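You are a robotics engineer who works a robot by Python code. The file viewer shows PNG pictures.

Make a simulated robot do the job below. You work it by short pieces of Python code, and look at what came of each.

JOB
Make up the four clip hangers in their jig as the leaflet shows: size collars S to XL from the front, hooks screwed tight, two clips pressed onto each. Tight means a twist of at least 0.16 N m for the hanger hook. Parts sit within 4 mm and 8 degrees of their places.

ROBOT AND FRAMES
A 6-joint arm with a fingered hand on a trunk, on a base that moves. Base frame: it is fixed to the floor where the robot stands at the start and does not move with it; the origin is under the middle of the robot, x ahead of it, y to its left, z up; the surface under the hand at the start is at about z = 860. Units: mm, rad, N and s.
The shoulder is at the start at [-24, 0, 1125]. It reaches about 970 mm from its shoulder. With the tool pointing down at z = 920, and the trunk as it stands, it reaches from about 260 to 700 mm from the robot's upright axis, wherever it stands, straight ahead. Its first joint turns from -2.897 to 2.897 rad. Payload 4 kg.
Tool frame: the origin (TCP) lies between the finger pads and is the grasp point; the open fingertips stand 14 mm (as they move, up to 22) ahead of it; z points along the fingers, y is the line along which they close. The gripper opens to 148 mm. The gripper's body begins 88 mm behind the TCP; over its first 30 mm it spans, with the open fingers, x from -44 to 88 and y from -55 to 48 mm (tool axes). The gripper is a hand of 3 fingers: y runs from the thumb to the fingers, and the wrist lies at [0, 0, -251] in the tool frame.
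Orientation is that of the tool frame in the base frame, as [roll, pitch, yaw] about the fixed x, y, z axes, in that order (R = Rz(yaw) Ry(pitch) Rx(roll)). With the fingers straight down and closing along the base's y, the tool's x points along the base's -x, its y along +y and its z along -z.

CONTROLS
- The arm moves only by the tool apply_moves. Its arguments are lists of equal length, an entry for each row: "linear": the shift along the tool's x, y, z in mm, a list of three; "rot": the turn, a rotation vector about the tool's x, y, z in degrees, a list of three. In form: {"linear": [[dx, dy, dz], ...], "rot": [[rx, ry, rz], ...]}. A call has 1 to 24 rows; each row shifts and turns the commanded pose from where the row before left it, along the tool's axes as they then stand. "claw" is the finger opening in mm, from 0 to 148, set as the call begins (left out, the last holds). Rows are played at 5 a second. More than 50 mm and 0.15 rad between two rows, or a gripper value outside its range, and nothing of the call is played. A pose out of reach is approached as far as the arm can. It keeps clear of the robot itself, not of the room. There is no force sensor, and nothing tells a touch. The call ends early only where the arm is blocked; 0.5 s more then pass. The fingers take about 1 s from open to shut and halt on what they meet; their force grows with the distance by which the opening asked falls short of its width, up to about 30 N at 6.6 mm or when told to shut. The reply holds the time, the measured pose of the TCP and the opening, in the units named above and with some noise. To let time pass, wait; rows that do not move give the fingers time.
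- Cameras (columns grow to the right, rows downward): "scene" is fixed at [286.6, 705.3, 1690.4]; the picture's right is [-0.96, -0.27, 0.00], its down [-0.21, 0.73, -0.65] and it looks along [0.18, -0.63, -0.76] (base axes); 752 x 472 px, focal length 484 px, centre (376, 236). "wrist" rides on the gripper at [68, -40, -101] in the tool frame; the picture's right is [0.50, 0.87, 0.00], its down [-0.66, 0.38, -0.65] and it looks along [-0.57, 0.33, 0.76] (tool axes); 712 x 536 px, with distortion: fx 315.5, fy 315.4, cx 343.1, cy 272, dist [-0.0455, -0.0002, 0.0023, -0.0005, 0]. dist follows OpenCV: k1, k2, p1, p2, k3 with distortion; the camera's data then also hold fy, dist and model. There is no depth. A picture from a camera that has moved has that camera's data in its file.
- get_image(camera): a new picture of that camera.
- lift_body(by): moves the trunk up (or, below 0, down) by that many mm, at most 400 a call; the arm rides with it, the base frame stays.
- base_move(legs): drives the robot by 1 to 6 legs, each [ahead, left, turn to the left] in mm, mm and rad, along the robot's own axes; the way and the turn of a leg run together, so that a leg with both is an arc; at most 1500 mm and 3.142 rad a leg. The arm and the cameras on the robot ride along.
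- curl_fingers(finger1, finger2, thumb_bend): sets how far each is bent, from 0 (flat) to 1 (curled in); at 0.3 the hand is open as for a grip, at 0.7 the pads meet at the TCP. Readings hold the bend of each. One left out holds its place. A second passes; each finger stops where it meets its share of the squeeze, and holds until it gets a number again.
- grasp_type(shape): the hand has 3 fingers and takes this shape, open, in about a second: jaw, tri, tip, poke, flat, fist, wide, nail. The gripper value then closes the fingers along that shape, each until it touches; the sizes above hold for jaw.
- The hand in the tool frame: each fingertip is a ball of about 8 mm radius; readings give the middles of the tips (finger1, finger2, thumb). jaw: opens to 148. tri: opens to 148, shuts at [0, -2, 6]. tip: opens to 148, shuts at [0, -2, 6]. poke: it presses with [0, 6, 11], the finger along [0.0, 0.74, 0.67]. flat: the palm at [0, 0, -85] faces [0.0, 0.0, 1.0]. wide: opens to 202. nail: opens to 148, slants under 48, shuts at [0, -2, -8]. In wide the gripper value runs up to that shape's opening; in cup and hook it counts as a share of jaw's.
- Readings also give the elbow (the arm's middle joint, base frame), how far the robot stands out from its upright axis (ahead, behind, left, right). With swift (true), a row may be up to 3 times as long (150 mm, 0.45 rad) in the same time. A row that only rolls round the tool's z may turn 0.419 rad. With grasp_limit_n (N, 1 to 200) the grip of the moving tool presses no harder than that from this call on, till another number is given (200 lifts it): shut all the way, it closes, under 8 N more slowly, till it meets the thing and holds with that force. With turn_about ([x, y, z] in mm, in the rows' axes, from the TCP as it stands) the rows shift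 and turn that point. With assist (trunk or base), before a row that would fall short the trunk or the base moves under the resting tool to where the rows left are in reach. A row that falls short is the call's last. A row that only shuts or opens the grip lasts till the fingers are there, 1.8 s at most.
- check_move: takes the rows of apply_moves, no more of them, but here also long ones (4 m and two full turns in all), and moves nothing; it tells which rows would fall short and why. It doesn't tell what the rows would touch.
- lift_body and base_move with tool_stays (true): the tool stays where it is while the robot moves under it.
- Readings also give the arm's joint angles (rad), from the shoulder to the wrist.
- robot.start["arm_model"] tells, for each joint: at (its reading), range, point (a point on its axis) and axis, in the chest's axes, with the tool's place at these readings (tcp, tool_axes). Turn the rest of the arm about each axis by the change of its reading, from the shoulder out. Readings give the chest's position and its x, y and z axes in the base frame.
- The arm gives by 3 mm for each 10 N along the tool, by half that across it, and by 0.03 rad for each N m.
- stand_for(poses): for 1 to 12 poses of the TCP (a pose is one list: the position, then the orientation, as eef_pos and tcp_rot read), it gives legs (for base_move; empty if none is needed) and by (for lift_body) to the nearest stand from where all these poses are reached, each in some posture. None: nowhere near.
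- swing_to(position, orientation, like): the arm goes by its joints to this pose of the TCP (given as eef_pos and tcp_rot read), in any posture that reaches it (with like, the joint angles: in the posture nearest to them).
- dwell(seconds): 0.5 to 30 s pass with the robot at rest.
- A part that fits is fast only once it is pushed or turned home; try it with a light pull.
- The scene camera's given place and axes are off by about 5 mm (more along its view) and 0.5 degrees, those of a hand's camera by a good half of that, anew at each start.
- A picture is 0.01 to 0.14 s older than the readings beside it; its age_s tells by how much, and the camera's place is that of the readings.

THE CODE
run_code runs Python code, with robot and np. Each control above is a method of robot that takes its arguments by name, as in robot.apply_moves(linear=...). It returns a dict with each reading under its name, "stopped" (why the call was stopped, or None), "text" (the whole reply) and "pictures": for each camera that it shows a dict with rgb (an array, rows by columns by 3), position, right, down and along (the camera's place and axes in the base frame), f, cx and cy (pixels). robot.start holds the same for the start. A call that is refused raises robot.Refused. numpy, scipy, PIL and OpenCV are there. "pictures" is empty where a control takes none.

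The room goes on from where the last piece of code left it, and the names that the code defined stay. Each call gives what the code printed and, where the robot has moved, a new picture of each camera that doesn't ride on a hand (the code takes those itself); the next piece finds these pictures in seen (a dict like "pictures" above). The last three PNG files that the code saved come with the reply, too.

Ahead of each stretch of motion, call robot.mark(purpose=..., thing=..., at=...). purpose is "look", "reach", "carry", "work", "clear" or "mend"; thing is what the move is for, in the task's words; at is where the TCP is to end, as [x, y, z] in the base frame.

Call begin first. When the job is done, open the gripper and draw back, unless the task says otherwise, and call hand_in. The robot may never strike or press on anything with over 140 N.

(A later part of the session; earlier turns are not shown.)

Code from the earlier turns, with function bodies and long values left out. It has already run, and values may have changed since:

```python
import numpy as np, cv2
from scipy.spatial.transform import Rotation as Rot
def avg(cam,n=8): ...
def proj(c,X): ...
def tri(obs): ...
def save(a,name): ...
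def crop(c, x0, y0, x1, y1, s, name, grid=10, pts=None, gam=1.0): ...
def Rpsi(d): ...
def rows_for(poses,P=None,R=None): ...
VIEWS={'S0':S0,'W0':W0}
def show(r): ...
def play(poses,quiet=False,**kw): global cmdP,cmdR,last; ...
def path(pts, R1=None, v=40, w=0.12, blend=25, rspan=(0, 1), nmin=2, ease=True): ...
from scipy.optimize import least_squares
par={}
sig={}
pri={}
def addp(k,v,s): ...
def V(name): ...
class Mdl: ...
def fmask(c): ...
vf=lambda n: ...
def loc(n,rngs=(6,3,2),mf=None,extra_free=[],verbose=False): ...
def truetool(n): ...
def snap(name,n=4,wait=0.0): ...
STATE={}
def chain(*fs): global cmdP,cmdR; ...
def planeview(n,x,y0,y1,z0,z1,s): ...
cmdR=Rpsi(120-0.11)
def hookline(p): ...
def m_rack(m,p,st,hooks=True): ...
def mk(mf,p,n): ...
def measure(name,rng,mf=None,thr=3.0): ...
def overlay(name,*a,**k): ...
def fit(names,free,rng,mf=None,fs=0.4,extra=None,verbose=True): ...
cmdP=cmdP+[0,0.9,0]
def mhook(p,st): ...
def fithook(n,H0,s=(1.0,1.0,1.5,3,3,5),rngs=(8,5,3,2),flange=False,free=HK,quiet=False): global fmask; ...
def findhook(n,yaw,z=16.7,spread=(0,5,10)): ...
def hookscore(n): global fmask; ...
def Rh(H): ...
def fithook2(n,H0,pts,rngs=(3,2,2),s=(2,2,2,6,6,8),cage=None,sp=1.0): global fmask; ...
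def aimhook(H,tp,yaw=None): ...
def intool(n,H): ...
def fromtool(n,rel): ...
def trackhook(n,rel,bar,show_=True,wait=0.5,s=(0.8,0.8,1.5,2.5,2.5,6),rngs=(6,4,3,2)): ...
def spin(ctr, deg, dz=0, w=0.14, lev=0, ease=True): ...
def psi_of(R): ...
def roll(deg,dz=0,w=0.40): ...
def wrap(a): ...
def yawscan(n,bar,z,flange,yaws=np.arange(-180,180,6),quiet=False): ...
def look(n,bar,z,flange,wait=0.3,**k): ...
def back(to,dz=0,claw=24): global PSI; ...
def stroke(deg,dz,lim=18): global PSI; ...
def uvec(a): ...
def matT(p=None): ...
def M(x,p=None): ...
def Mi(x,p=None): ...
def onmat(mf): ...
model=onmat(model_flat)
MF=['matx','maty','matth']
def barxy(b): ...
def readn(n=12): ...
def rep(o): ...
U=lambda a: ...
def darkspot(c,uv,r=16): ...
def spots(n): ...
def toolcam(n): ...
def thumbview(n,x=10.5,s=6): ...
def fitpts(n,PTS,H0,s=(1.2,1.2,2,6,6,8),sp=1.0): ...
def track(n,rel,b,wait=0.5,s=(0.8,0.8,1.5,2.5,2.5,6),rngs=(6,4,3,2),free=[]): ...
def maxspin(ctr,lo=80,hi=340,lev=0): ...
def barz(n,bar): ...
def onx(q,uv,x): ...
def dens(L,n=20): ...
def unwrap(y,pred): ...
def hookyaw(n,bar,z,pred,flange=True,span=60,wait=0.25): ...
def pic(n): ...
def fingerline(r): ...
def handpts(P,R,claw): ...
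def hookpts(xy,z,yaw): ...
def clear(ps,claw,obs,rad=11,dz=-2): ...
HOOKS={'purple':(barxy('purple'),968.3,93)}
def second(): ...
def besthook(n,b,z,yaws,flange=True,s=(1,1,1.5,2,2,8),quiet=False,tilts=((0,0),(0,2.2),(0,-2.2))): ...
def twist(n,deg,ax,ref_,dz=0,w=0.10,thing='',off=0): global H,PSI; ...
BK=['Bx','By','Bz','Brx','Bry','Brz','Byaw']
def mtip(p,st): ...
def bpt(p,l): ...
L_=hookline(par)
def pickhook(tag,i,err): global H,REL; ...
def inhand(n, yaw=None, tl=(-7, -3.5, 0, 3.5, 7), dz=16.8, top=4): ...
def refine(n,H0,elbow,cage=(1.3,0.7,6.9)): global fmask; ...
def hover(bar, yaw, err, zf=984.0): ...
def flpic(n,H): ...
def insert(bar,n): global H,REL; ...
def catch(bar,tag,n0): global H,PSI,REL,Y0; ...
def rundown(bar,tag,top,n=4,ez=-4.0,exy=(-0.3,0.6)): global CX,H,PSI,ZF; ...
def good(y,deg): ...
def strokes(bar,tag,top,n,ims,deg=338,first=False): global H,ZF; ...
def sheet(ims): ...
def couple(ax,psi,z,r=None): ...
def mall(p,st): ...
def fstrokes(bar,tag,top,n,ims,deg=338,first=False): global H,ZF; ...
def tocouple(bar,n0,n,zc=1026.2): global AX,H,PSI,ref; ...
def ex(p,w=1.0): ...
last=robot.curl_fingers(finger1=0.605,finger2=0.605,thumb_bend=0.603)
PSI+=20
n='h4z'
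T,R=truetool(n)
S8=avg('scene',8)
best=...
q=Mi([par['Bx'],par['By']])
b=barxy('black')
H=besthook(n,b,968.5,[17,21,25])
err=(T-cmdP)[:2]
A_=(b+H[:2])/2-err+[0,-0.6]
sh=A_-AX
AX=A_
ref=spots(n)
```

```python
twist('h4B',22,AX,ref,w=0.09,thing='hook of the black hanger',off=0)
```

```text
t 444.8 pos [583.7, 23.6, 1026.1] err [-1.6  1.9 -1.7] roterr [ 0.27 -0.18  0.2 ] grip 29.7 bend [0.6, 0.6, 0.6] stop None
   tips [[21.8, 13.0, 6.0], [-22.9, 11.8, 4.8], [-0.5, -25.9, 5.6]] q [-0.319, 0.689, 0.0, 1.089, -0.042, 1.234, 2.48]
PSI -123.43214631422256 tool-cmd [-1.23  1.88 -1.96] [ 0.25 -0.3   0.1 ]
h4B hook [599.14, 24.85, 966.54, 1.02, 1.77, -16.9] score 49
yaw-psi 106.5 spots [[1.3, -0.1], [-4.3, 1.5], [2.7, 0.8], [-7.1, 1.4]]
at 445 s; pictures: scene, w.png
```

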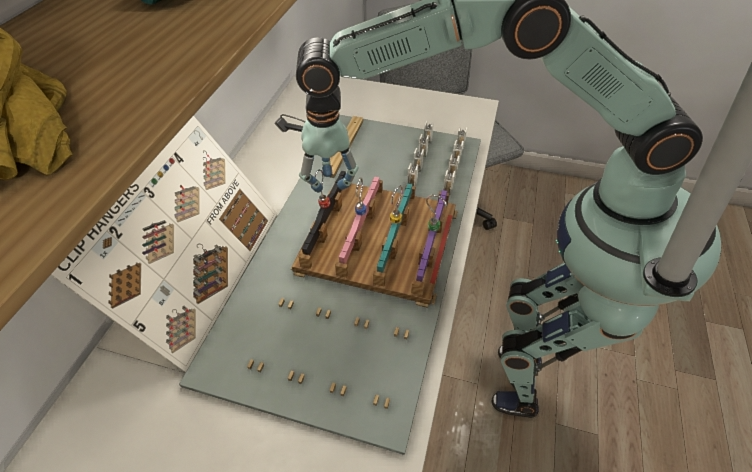

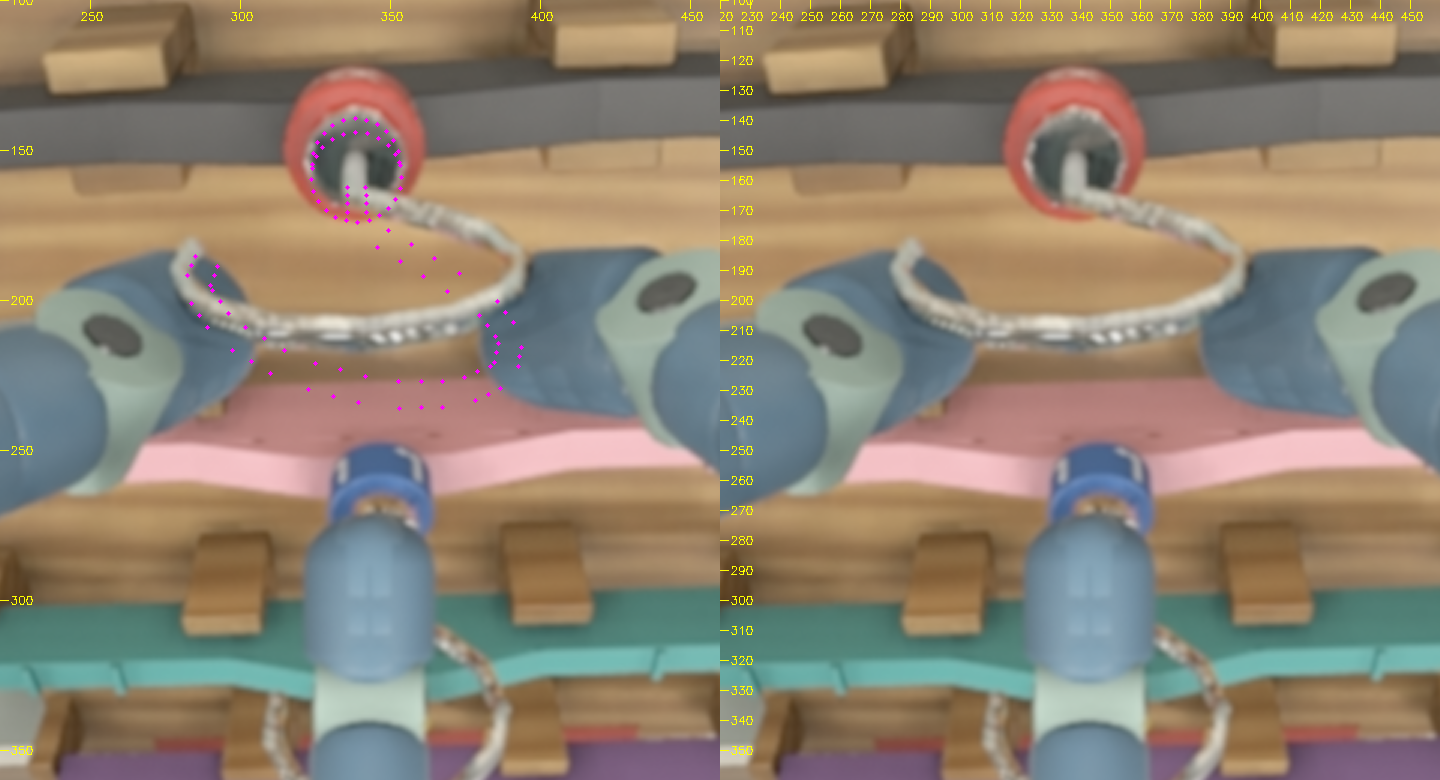

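```python
n='h4B'; S9=avg('scene',8); S9['st']=dict(STATE); VIEWS['S9']=S9
for k,v,s_ in zip(BK,[b[0],b[1],914,0,5,-0.5,-3],[2,2,3,3,5,1,10]): addp(k,v,s_)
def ex(p,w=1.0):
    Rz=Rot.from_euler('z',p['Byaw'],degrees=True).as_matrix(); hk=lambda j:bpt(p,Rz@L_[j]+[0,0,54.85]); cw=V(n)
    return np.concatenate([(proj(cw,hk(0))-(338,153)),(proj(cw,hk(1))-(338,165)),(proj(cw,hk(10))-(284,181)),(proj(cw,hk(3))-(392,188))*[1,0.5],(proj(cw,hk(6))-(340,211))*[0.3,1]])*w
sol=least_squares(lambda x:np.r_[ex({**par,**dict(zip(BK,x))}),[(a-pri[k])/sig[k] for a,k in zip(x,BK)]],[par[k] for k in BK]); par.update(zip(BK,sol.x)); print(sol.x.round(2).tolist(),sol.fun.round(1))
for rng in (4,3,2): sd=fit([n,'S9'],BK,rng,mf=mtip,extra=lambda p:ex(p,0.3))
print([round(float(par[k]),2) for k in BK],b)
T,R=truetool(n); tips=np.array(last['fingertips'])@R.T+T; print(T.round(1),tips.round(1))
Rz=Rot.from_euler('z',par['Byaw'],degrees=True).as_matrix(); Wp=np.array([bpt(par,Rz@q+[0,0,54.85]) for q in dens(hookline(par))])
for t in tips:
    d=np.linalg.norm(Wp-t,axis=1); j=d.argmin(); print(round(d[j],1),Wp[j].round(1),(Wp[j]-t).round(1))
keep={k:par[k] for k in MF}
for rng in (2,1.5): fit(['S9'],MF,rng,fs=0.5,verbose=False)
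print('mat by scene',[round(float(par[k]),2) for k in MF]); par.update(keep)
save(np.hstack([overlay(n,(160,0,600,330),2.4,None,mf=mtip)[:790],overlay('S9',(290,150,360,270),6.6,None,mf=mtip)[:790]]),'w.png')
```

```text
[597.95, 24.46, 914.01, -0.3, 5.43, -0.5, -3.69] [ 0.5  0.  -0.5 -0.2 -0.   0.1 -0.   0.1  0.5 -0.  -0.1  0.1  0.  -0.1
  0.1 -0.  -0.1]
rng 4 {'h4B': (173, 0.61), 'S9': (222, 0.44)}
rng 3 {'h4B': (169, 0.44), 'S9': (222, 0.39)}
rng 2 {'h4B': (169, 0.43), 'S9': (221, 0.37)}
[597.4, 24.9, 914.31, 0.01, 5.68, -0.45, -0.94] [598.21815141  24.3120024 ]
[ 584.    23.5 1025.9] [[5.9510e+02 7.0000e-01 1.0198e+03]
 [5.5840e+02 2.6300e+01 1.0210e+03]
 [5.9790e+02 4.5500e+01 1.0205e+03]]
12.7 [ 607.2    4.1 1017.6] [12.   3.4 -2.2]
53.1 [ 605.8   11.5 1002.1] [ 47.4 -14.8 -18.9]
10.5 [ 608.3   45.2 1019.3] [10.5 -0.3 -1.2]
mat by scene [17.14, 1.92, -0.63]
at 445 s; pictures: w.png
```

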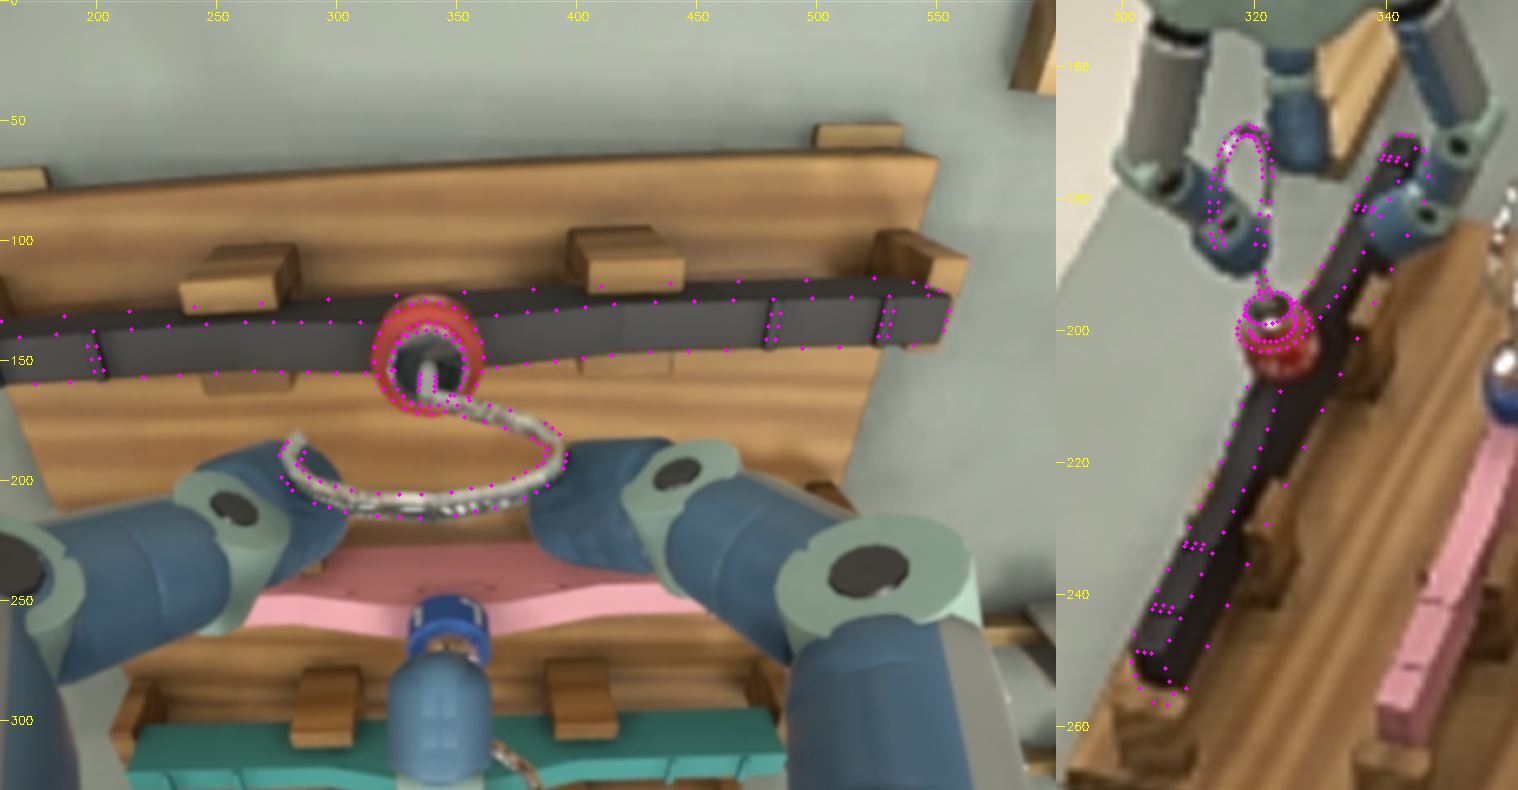

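```python
HOOKS['black']=(barxy('black'),968.3,-2)
cl0=[M([341.3,-181,895]),M([431.3,-181,895]),M([341.3,-300,895]),M([431.3,-300,895])]
rows=[]
for n in VIEWS:
    if 'dist' not in VIEWS[n]: continue
    c=V(n); pts=np.array(cl0 if VIEWS[n].get('st',{}).get('slid') else [Mi(p) for p in cl0]); dep=(pts-c['position'])@c['along']; dist=np.linalg.norm(pts-c['position'],axis=1); uv=proj(c,pts); Mk=fmask(VIEWS[n])
    ok=[(dep[i]>0.5*dist[i]) and 20<uv[i,0]<690 and 20<uv[i,1]<440 and Mk[int(uv[i,1]),int(uv[i,0])]==0 for i in range(4)]
    if any(ok): rows.append((round(min(dist[i] for i in range(4) if ok[i])),n,[int(o) for o in ok],uv[np.argmax(ok)].round().tolist(),c['position'].round().tolist()))
for r in sorted(rows)[:40]: print(r)
```

```text
(278, 'H15', [1, 0, 0, 0], [688.0, 100.0], [415.0, 9.0, 1085.0])
(278, 'H16', [1, 0, 0, 0], [688.0, 99.0], [414.0, 9.0, 1085.0])
(280, 'H14', [1, 0, 0, 0], [687.0, 101.0], [416.0, 9.0, 1087.0])
(281, 'H12', [1, 0, 0, 0], [683.0, 101.0], [416.0, 8.0, 1089.0])
(292, 'h3p', [1, 1, 0, 0], [665.0, 235.0], [587.0, -10.0, 1088.0])
(293, 'h3m', [1, 1, 0, 0], [667.0, 238.0], [588.0, -9.0, 1088.0])
(296, 'H9', [1, 0, 0, 0], [631.0, 122.0], [424.0, 31.0, 1085.0])
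(298, 'H10', [1, 0, 0, 0], [628.0, 119.0], [423.0, 30.0, 1088.0])
(299, 'h2l1', [1, 0, 0, 0], [676.0, 165.0], [508.0, -4.0, 1086.0])
(299, 'h2l2', [1, 0, 0, 0], [675.0, 166.0], [511.0, -4.0, 1084.0])
(299, 'h2o', [1, 0, 0, 0], [677.0, 169.0], [511.0, -4.0, 1083.0])
(301, 'h2j', [1, 0, 0, 0], [672.0, 163.0], [510.0, -4.0, 1088.0])
(301, 'h2l0', [1, 0, 0, 0], [674.0, 167.0], [511.0, -4.0, 1086.0])
(306, 'h3g', [1, 1, 0, 0], [625.0, 221.0], [598.0, 7.0, 1086.0])
(307, 'B3', [1, 1, 0, 0], [221.0, 381.0], [313.0, 88.0, 1039.0])
(307, 'B4', [1, 1, 0, 0], [220.0, 381.0], [314.0, 89.0, 1038.0])
(307, 'h3h', [1, 1, 0, 0], [624.0, 219.0], [598.0, 6.0, 1088.0])
(308, 'B6', [0, 1, 0, 0], [233.0, 386.0], [395.0, 88.0, 1040.0])
(310, 'h2v', [0, 1, 0, 0], [634.0, 103.0], [502.0, 22.0, 1125.0])
(314, 'h2g', [1, 0, 0, 0], [633.0, 161.0], [517.0, 12.0, 1087.0])
(314, 'h2h', [1, 0, 0, 0], [629.0, 160.0], [518.0, 11.0, 1088.0])
(316, 'h3o', [0, 1, 0, 1], [81.0, 253.0], [459.0, 71.0, 1088.0])
(318, 'B1', [1, 1, 1, 1], [227.0, 359.0], [309.0, 88.0, 1061.0])
(320, 'C7', [1, 0, 1, 1], [231.0, 359.0], [304.0, 89.0, 1061.0])
(320, 'h2u', [0, 1, 1, 0], [598.0, 172.0], [500.0, 37.0, 1125.0])
(324, 'C11', [0, 1, 0, 1], [247.0, 353.0], [385.0, 94.0, 1061.0])
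(326, 'C6', [1, 0, 1, 1], [234.0, 348.0], [304.0, 89.0, 1074.0])
(330, 'C5', [1, 0, 1, 1], [237.0, 345.0], [302.0, 91.0, 1079.0])
(331, 'H8', [1, 1, 0, 1], [220.0, 336.0], [285.0, 85.0, 1084.0])
(332, 'B10', [0, 1, 0, 1], [35.0, 314.0], [554.0, 92.0, 1039.0])
(332, 'C10', [0, 1, 0, 1], [252.0, 339.0], [385.0, 93.0, 1077.0])
(333, 'B11', [0, 1, 0, 1], [39.0, 308.0], [553.0, 97.0, 1033.0])
(335, 'B8', [1, 0, 1, 0], [21.0, 310.0], [474.0, 91.0, 1039.0])
(336, 'C19', [0, 1, 0, 1], [53.0, 305.0], [541.0, 90.0, 1062.0])
(337, 'B2', [0, 1, 1, 1], [314.0, 395.0], [313.0, 90.0, 1056.0])
(337, 'B9', [0, 1, 0, 1], [50.0, 301.0], [552.0, 88.0, 1058.0])
(338, 'h3t', [1, 0, 0, 0], [681.0, 249.0], [587.0, -9.0, 1075.0])
(341, 'C15', [1, 0, 1, 0], [39.0, 301.0], [463.0, 90.0, 1062.0])
(341, 'h3e', [0, 1, 0, 1], [223.0, 346.0], [488.0, 102.0, 1086.0])
(341, 'h3v', [1, 1, 1, 0], [215.0, 374.0], [528.0, 100.0, 1075.0])
at 445 s; pictures: none, as the robot has not moved
```

```python
def zoomat(n,X,hw=55,s=5,mf=None,gam=0.8):
    u,v=proj(V(n),X); box=(u-hw,v-hw,u+hw,v+hw)
    im=overlay(n,box,s,None,mf=mf,gam=gam) if mf else crop(VIEWS[n],*box,s,None,grid=20,gam=gam)
    im=cv2.resize(im,(2*hw*s,2*hw*s)); cv2.putText(im,n,(200,60),0,0.8,(255,0,0),2); return im
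A=M([341.3,-181,895]);B=M([431.3,-181,895])
save(np.vstack([np.hstack([zoomat('h3p',B,45,6),zoomat('h2v',B,45,6),zoomat('h2l2',A,45,6)]),np.hstack([zoomat('h1e' if 'h1e_tx' in par else 'h1d',B,45,6),zoomat('h3x',B,45,6),zoomat('h2p',B,45,6)])]),'w.png')
crop(VIEWS['S0'],160,225,280,360,8,'l.png',grid=20)
```

```text
at 445 s; pictures: w.png, l.png
```

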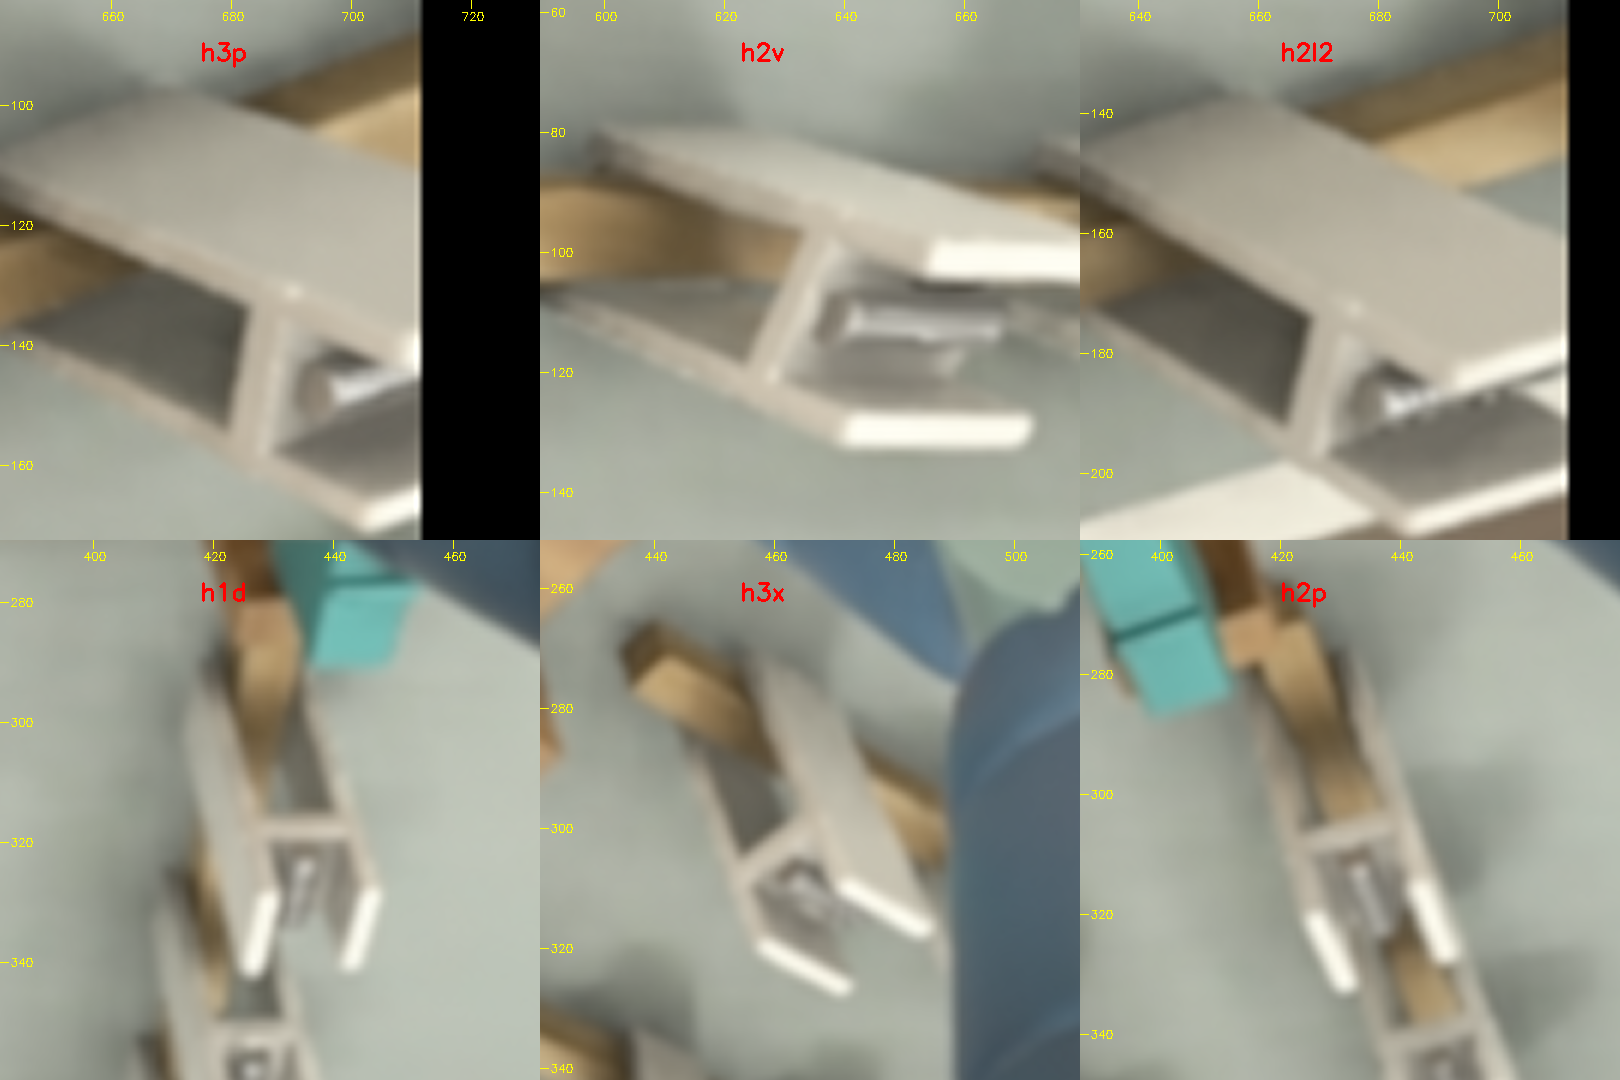

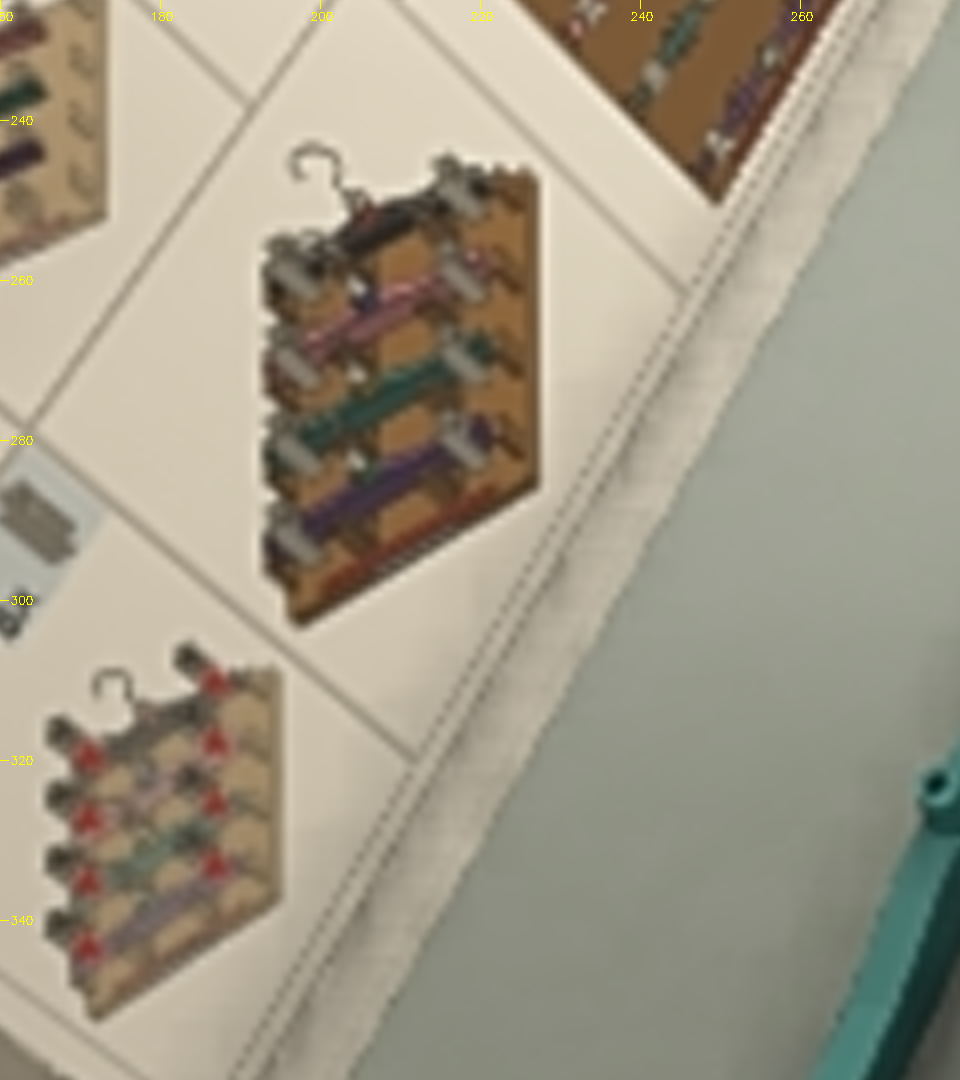

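```python
P_={'xm_yp':[('h2v',(640,130)),('h1d',(429.5,328.5)),('h3x',(457.5,320)),('h2p',(425.5,319.5))],
'xm_ym':[('h2v',(671,129.5)),('h1d',(426.3,342)),('h3x',(472.5,327)),('h2p',(431.5,333))],
'xp_yp':[('h2v',(654,101)),('h1d',(446.5,328)),('h3x',(471,310)),('h2p',(443.5,315))],
'xp_ym':[('h1d',(443,341)),('h3x',(486,317)),('h2p',(449.5,328.5))],
'bridge_xm':[('h2v',(627,120)),('h1d',(427,317.5)),('h3x',(454.5,309)),('h2p',(423.5,307))],
'bridge_xp':[('h2v',(637,97)),('h1d',(442.5,317)),('h3x',(466,300)),('h2p',(439,303.5))],
'foot_xp':[('h2v',(600,83)),('h3x',(457,272)),('h2p',(430,278))],
'railtop_end':[('h3x',(440,274)),('h2p',(421.5,272))]}
for k,o in P_.items():
    X,e=tri([(V(n),uv) for n,uv in o]); print(k,Mi(X).round(1),np.abs(e).max())
```

```text
xm_yp [ 422.3 -165.1  927.2] 0.8
xm_ym [ 422.5 -187.6  926.6] 1.2
xp_yp [ 439.5 -165.1  927.4] 1.1
xp_ym [ 440.  -187.1  927. ] 1.1
bridge_xm [ 423.4 -166.1  911.9] 1.8
bridge_xp [ 438.7 -164.8  913.4] 0.7
foot_xp [ 438.5 -169.8  869.4] 0.8
railtop_end [ 432.8 -145.1  883. ] 0.3
at 445 s; pictures: none, as the robot has not moved
```

```python
for k,v,s_ in [('ko',10,1),('ki',7,1),('kw',11.7,1),('kh',57,1.5),('kb0',41,2),('kb1',44,2),('kz',870,1),('rlw',5,1.5),('rlz',883,1.5),('rly',-145,3)]: addp(k,v,s_)
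for r_,x in (('A',341.2),('B',431.2)):
    addp('rl'+r_,x,2)
    for i in range(4): addp('k%s%dx'%(r_,i),x,1.5); addp('k%s%dy'%(r_,i),-176.2-56*i,6); addp('k%s%dth'%(r_,i),0,2)
CLIPS=[r_+str(i) for r_ in 'AB' for i in range(4)]
def m_clip(m,p,o,R,tag,top_only=False):
    # origin: middle of the feet; plates face +-x
    m.frame(o,0,tag,R); ko,ki,w,h=p['ko'],p['ki'],p['kw'],p['kh']
    for e in (-1,1):
        m.block((e*ki,-w,0),(e*ko,w,h))
        for x in (ki,ko): m.edge((e*x,-w,h),(e*x,w,h),5,0.15)
        m.edge((e*ko,-w,0),(e*ko,w,0),4,0.2)
        for s in (-1,1):
            m.edge((e*ki,s*w,h),(e*ko,s*w,h),1)
            m.edge((e*ko,s*w,0),(e*ko,s*w,h),8,0.08); m.edge((e*ki,s*w,0),(e*ki,s*w,p['kb0']),6,0.1); m.edge((e*ki,s*w,p['kb1']),(e*ki,s*w,h),2,0.3)
        for z in (p['kb0'],p['kb1']): m.edge((-ki,e*w,z),(ki,e*w,z),3,0.28)
    m.block((-ki,-w,p['kb0']),(ki,w,p['kb1']))
RZ=lambda a:Rot.from_euler('z',a,degrees=True).as_matrix()
def _mclips(p,st):
    m=Mdl()
    for r_ in 'AB':
        m.frame((p['rl'+r_],0,0),0,'rail'); m.block((-p['rlw'],-380,860),(p['rlw'],p['rly'],p['rlz'])); m.rect(-p['rlw'],p['rlw'],-370,p['rly'],p['rlz'],3,24,0.03)
    for k in CLIPS:
        if st.get(k,'home')=='home': m_clip(m,p,(p['k%sx'%k],p['k%sy'%k],p['kz']),RZ(p['k%sth'%k]),k)
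    return m.done()
mclips=onmat(_mclips)
save(np.vstack([np.hstack([zoomat('h3p',B,90,3,mclips),zoomat('h2v',B,90,3,mclips),zoomat('h4y',M([400,-260,895]),90,3,mclips)]),np.hstack([zoomat('h1d',M([431,-260,895]),90,3,mclips),zoomat('h3w',M([431,-260,895]),90,3,mclips),zoomat('m3',M([400,-260,895]),90,3,mclips)])]),'w.png')
zs=overlay('S9',(400,115,475,200),10,'s.png',mf=mclips)
```

```text
at 445 s; pictures: w.png, s.png
```

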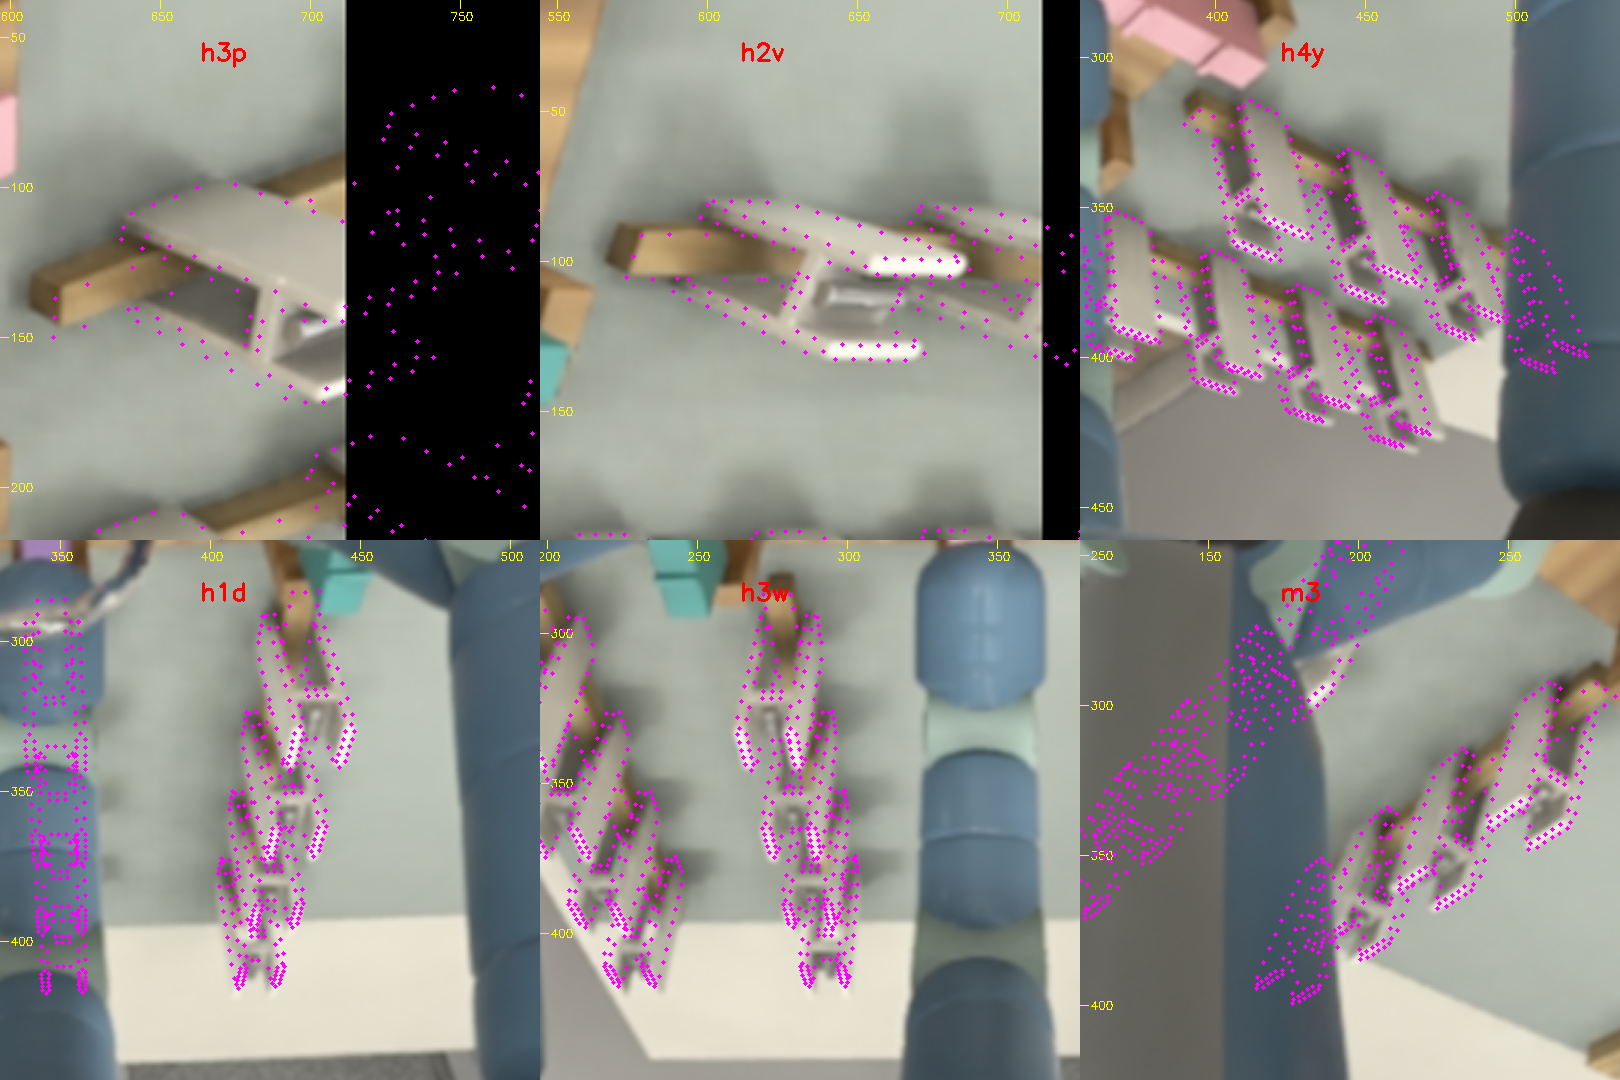

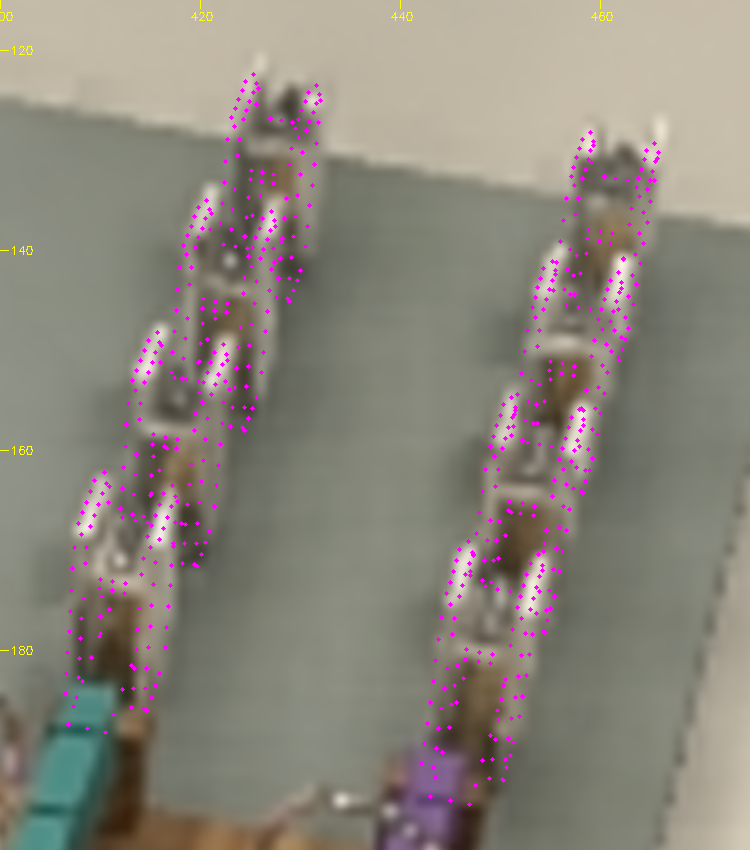

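```python
for r_ in 'AB':
    for i in range(4): par['k%s%dy'%(r_,i)]=pri['k%s%dy'%(r_,i)]=-176.2-58*i
KP=['ko','ki','kw','kh','kb0','kb1','rlw','rlz','rly','rlA','rlB']+['k%s%s'%(k,a) for k in CLIPS for a in 'xy']
vs=['h2v','h2u','h2t','h4y','h4z','h4A','h3x','h3y','h3w','h2p','h1d','h1b','h1a','h1f','m3','m6','h2g','h3g','h3m','h2l2','h3e','h2f','S9']
for rng in (3,2,1.5): sd=fit(vs,KP,rng,mf=mclips,verbose=False)
print({k:(round(float(par[k]),2),round(float(sd[k]),2)) for k in KP})
save(np.vstack([np.hstack([zoomat('h3g',B,45,6,mclips),zoomat('h2v',B,45,6,mclips),zoomat('h4y',M([400,-260,895]),90,3,mclips)]),np.hstack([zoomat('h1d',M([431,-260,895]),90,3,mclips),zoomat('h3w',M([431,-260,895]),90,3,mclips),zoomat('h2g',A,45,6,mclips)])]),'w.png')
```

```text
{'ko': (10.34, 0.02), 'ki': (6.83, 0.02), 'kw': (10.62, 0.04), 'kh': (56.12, 0.04), 'kb0': (39.12, 0.07), 'kb1': (39.13, 0.07), 'rlw': (4.86, 0.05), 'rlz': (879.83, 0.11), 'rly': (-147.57, 0.14), 'rlA': (340.59, 0.11), 'rlB': (430.81, 0.06), 'kA0x': (340.44, 0.05), 'kA0y': (-176.74, 0.08), 'kA1x': (340.47, 0.07), 'kA1y': (-236.79, 0.1), 'kA2x': (340.67, 0.07), 'kA2y': (-296.8, 0.16), 'kA3x': (340.72, 0.08), 'kA3y': (-356.7, 0.21), 'kB0x': (430.62, 0.03), 'kB0y': (-176.81, 0.06), 'kB1x': (430.68, 0.03), 'kB1y': (-236.64, 0.1), 'kB2x': (430.84, 0.04), 'kB2y': (-296.71, 0.15), 'kB3x': (430.85, 0.06), 'kB3y': (-357.17, 0.2)}
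at 445 s; pictures: w.png
```

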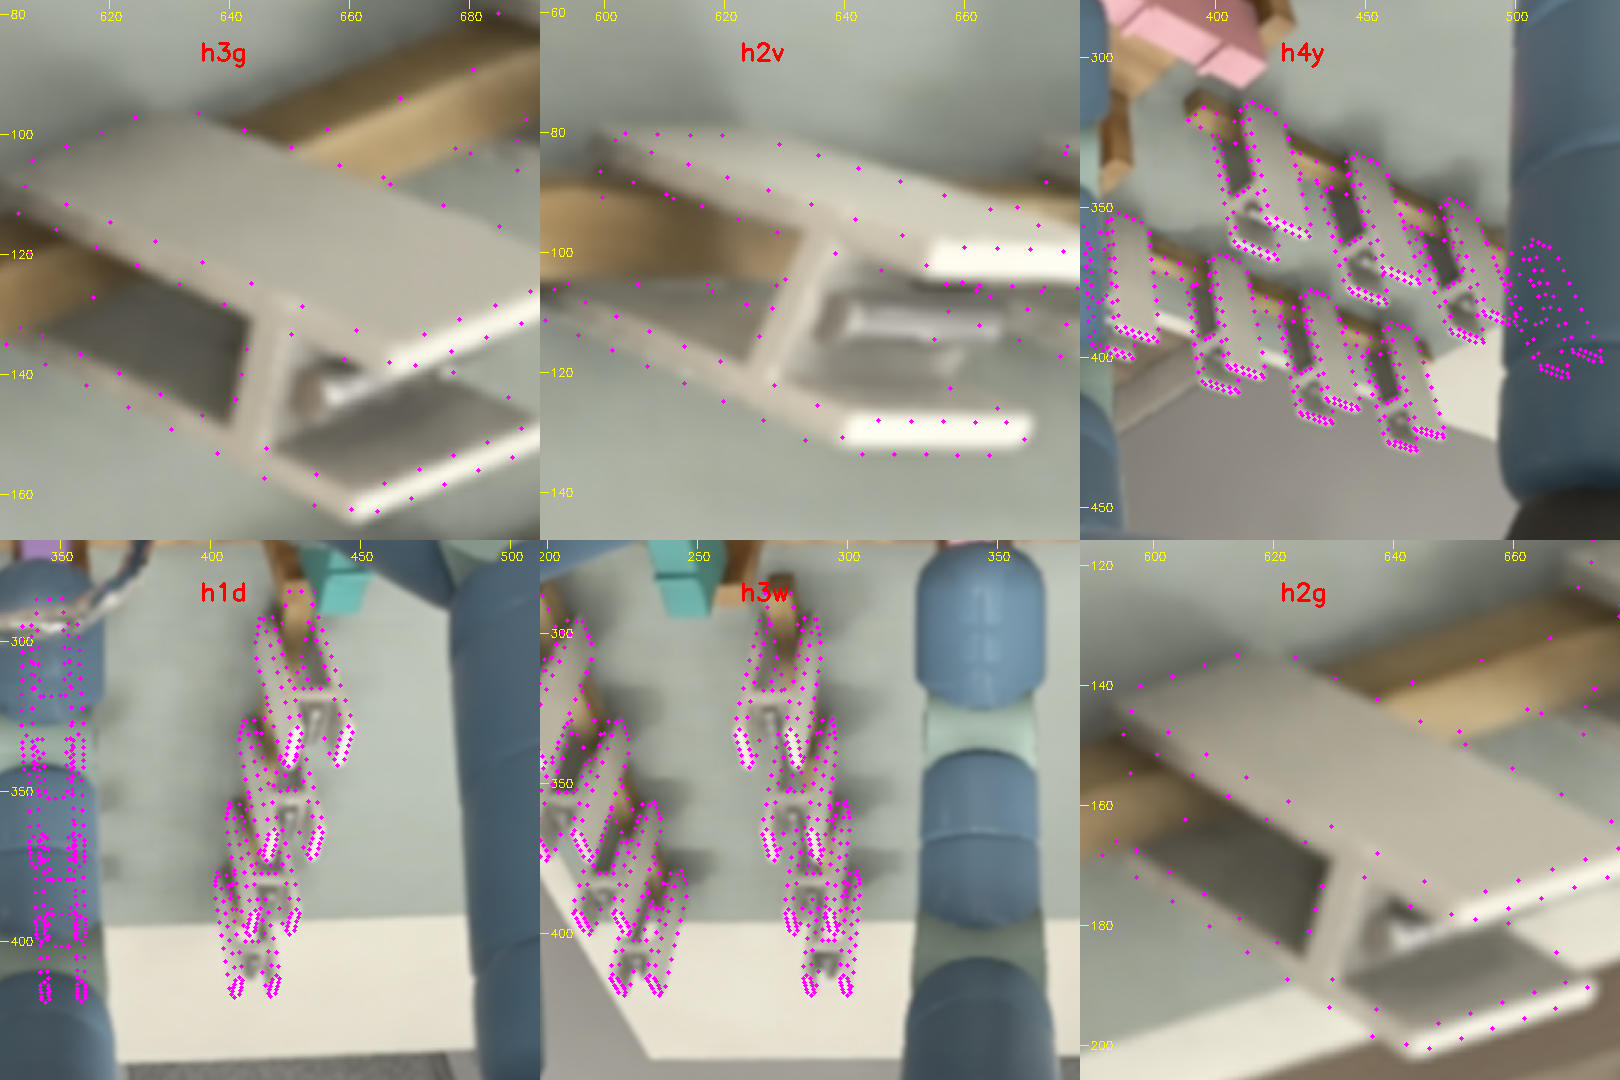

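```python
par['kb1']=pri['kb1']=par['kb0']+3.5; sig['kb1']=0.7; par['ki']=7.0; par['ko']=10.2; par['kw']=10.9
def clipxy(k): return M([par['k%sx'%k],par['k%sy'%k]])
CY=3.0; PS=-0.5
g=clipxy('A0')+CY*U(PS); print(g)
ps1=path([cmdP+[-13,0,7]],v=6)
ps2=chain(lambda:ps1,lambda:path([cmdP+[0,0,19],np.r_[cmdP[0]-4,-85,1052],np.r_[g+[14,6],985],np.r_[g,958]],Rpsi(PS),v=36,w=0.145,blend=[10,40,20],rspan=(0.15,0.95)))[len(ps1):]
print(len(ps2),clear(ps2,40,[hookpts(*HOOKS[k]) for k in HOOKS],dz=-2)[:9].T)
l,ro=rows_for(ps1+ps2[:20]); print(robot.check_move(linear=l,rot=ro)['text'][:100])
```

```text
[ 358.7774133  -173.25646026]
21 [[138.4 143.1 144.3 147.6 156.3 168.3 178.7 177.8 158.7]
 [ 75.6  82.7  86.   91.9 103.8 118.6 128.9 120.5 103.7]
 [  9.8  14.9  18.8  28.9  46.6  59.7  61.9  61.8  60.8]
 [  1.2   5.    2.6   8.1  21.   36.7  54.4  72.5  91. ]]
every row is in reach
fingertips at the last pose, as now bent (base frame): [[374.0, -150.0, 954.0]
at 445 s; pictures: scene
```

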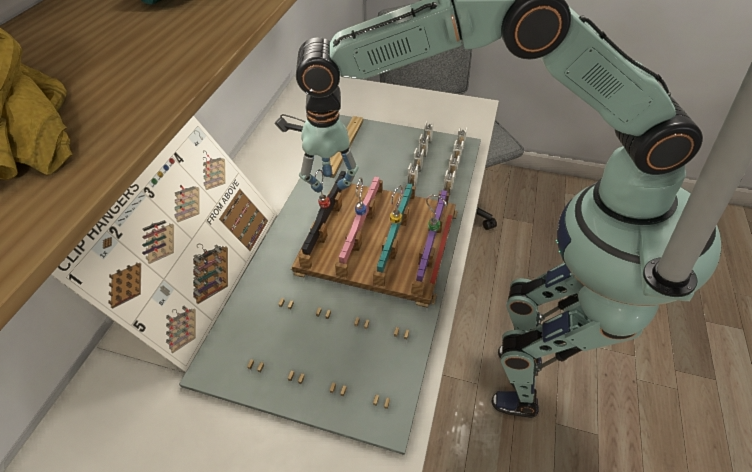

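```python
robot.mark(purpose="clear",thing="hook of the black hanger",at=[round(float(v),1) for v in ps1[-1][0]])
play(ps1,quiet=True)
n='h4C'; c=snap(n,6,0.2); loc(n,(4,2)); H=besthook(n,barxy('black'),968.5,[-6,-1]); HOOKS['black']=(barxy('black'),968.3,H[5]); im0=overlay(n,(220,80,460,340),3,None,mf=mhook,gam=0.7); print(barz(n,'black'))
robot.mark(purpose="reach",thing="clip for the purple hanger",at=[round(float(v),1) for v in np.r_[g,926]])
play(ps2,claw=42); PSI=PS
def mfull(p,st):
    a=model(p,st); b_=mclips(p,st); a.P=np.vstack([a.P,b_.P]); a.T=np.vstack([a.T,b_.T]); a.tag=np.r_[a.tag,b_.tag]; a.occ=a.occ+b_.occ; return a
n='k1a'; c=snap(n,6,0.4); loc(n,(5,3,2),mf=mfull,verbose=True); T,R=truetool(n); print((T-cmdP).round(2),np.degrees(Rot.from_matrix(R@cmdR.T).as_rotvec()).round(2))
overlay(n,(100,0,612,400),2.2,'w.png',mf=mfull); save(im0,'w0.png')
```

```text
h4C hook [597.94, 24.3, 968.51, 0.17, 0.85, -3.05] score 95
[-0.13  0.16 -0.2   0.27]
t 450.7 pos [359.4, -172.3, 956.6] err [ 0.6  1.  -1.4] roterr [0.12 0.09 0.17] grip 42.2 bend [0.58, 0.59, 0.58] stop None
   tips [[24.6, 15.1, 5.5], [-25.2, 14.5, 5.7], [0.6, -29.3, 5.7]] q [0.007, 0.19, 0.0, 2.208, 0.003, 0.611, -0.007]
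rng 5 {'k1a': (600, 0.52)}
rng 3 {'k1a': (582, 0.39)}
rng 2 {'k1a': (565, 0.34)}
[ 0.5   1.13 -2.51] [0.12 0.02 0.23]
at 451 s; pictures: scene, w.png, w0.png
```

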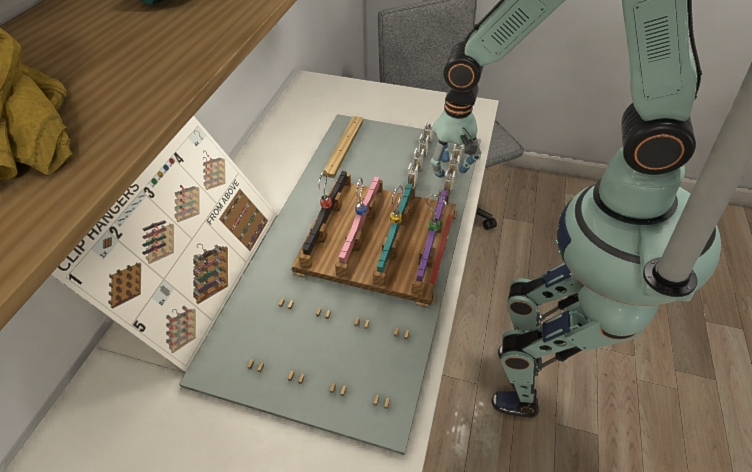

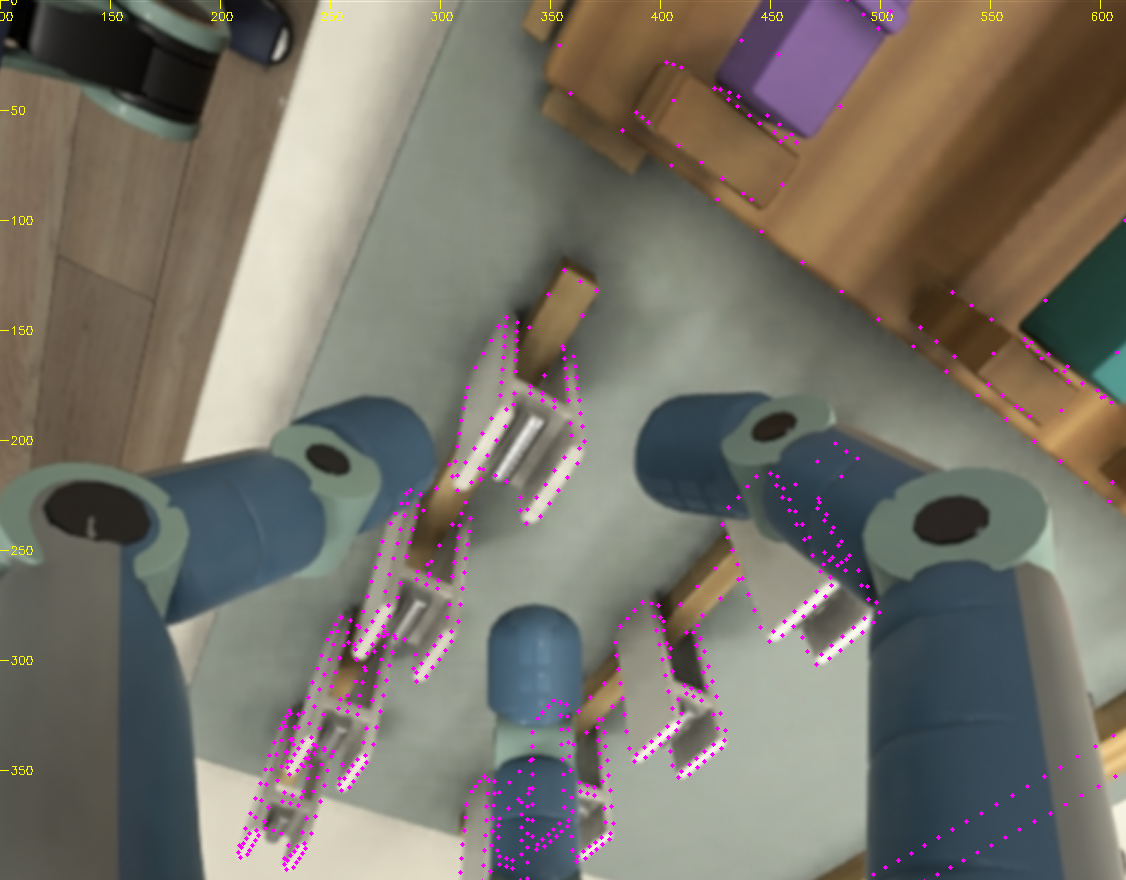

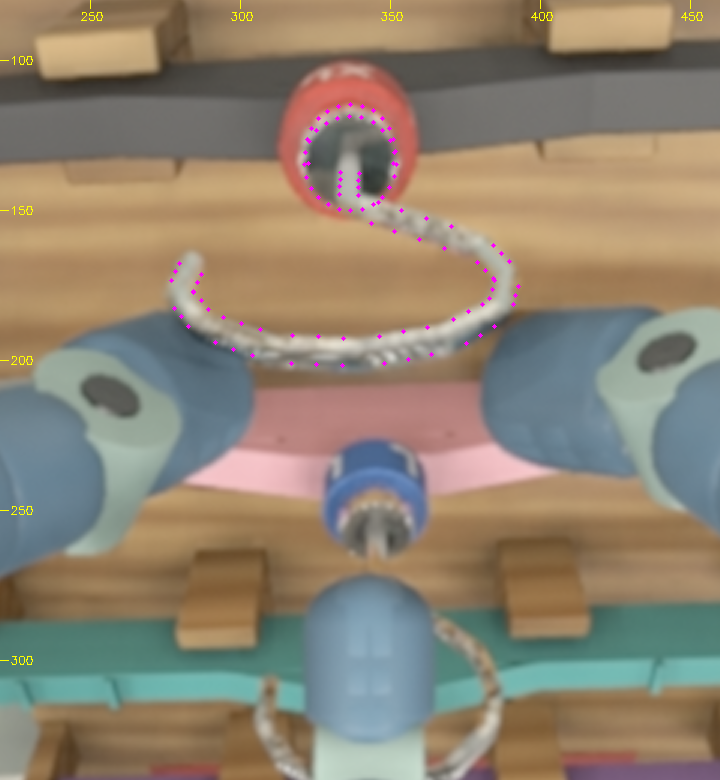

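```python
for k in KP: pri[k]=par[k]
for k in ['ko','ki','kw','kh','kb0','kb1']: sig[k]=0.3
for k in CLIPS:
    for a in 'xy': sig['k%s%s'%(k,a)]=0.5
for rng in (2,1.5): sd=fit([n],['ko','ki','kw','kh','kb0','kb1','kA0x','kA0y','kA0th','kA1x','kA1y','kA1th']+vf(n),rng,mf=mfull,verbose=False)
print({k:round(float(par[k]),2) for k in ['ko','ki','kw','kh','kb0','kb1','kA0x','kA0y','kA0th','kA1x','kA1y','kA1th']})
T,R=truetool(n); err=T-cmdP; print(err)
im0=overlay(n,(285,130,385,250),7,None,mf=mfull,gam=0.9)
g=clipxy('A0')+CY*U(PS)
play(path([np.r_[g,924]-err],v=12))
n='k1b'; c=snap(n,6,0.4); loc(n,(4,2),mf=mfull); T,R=truetool(n); print((T-cmdP).round(2),'off',(T-np.r_[g,924]).round(2))
save(np.hstack([im0,overlay(n,(250,140,450,308),5,None,mf=mfull,gam=0.9)]),'w.png')
```

```text
{'ko': 10.21, 'ki': 6.9, 'kw': 10.67, 'kh': 56.31, 'kb0': 39.07, 'kb1': 42.66, 'kA0x': 340.42, 'kA0y': -176.62, 'kA0th': 0.09, 'kA1x': 340.52, 'kA1y': -236.75, 'kA1th': -0.43}
[ 0.48575768  1.10798177 -2.26843724]
t 451.9 pos [358.8, -173.6, 923.8] err [ 0.5  0.6 -2.5] roterr [0.12 0.09 0.17] grip 42.2 bend [0.58, 0.59, 0.58] stop None
   tips [[24.6, 15.1, 5.5], [-25.2, 14.5, 5.7], [0.6, -29.3, 5.7]] q [0.01, 0.262, 0.0, 2.227, 0.005, 0.52, -0.01]
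[ 0.83  0.9  -2.72] off [ 0.35 -0.21 -0.45]
at 452 s; pictures: scene, w.png
```

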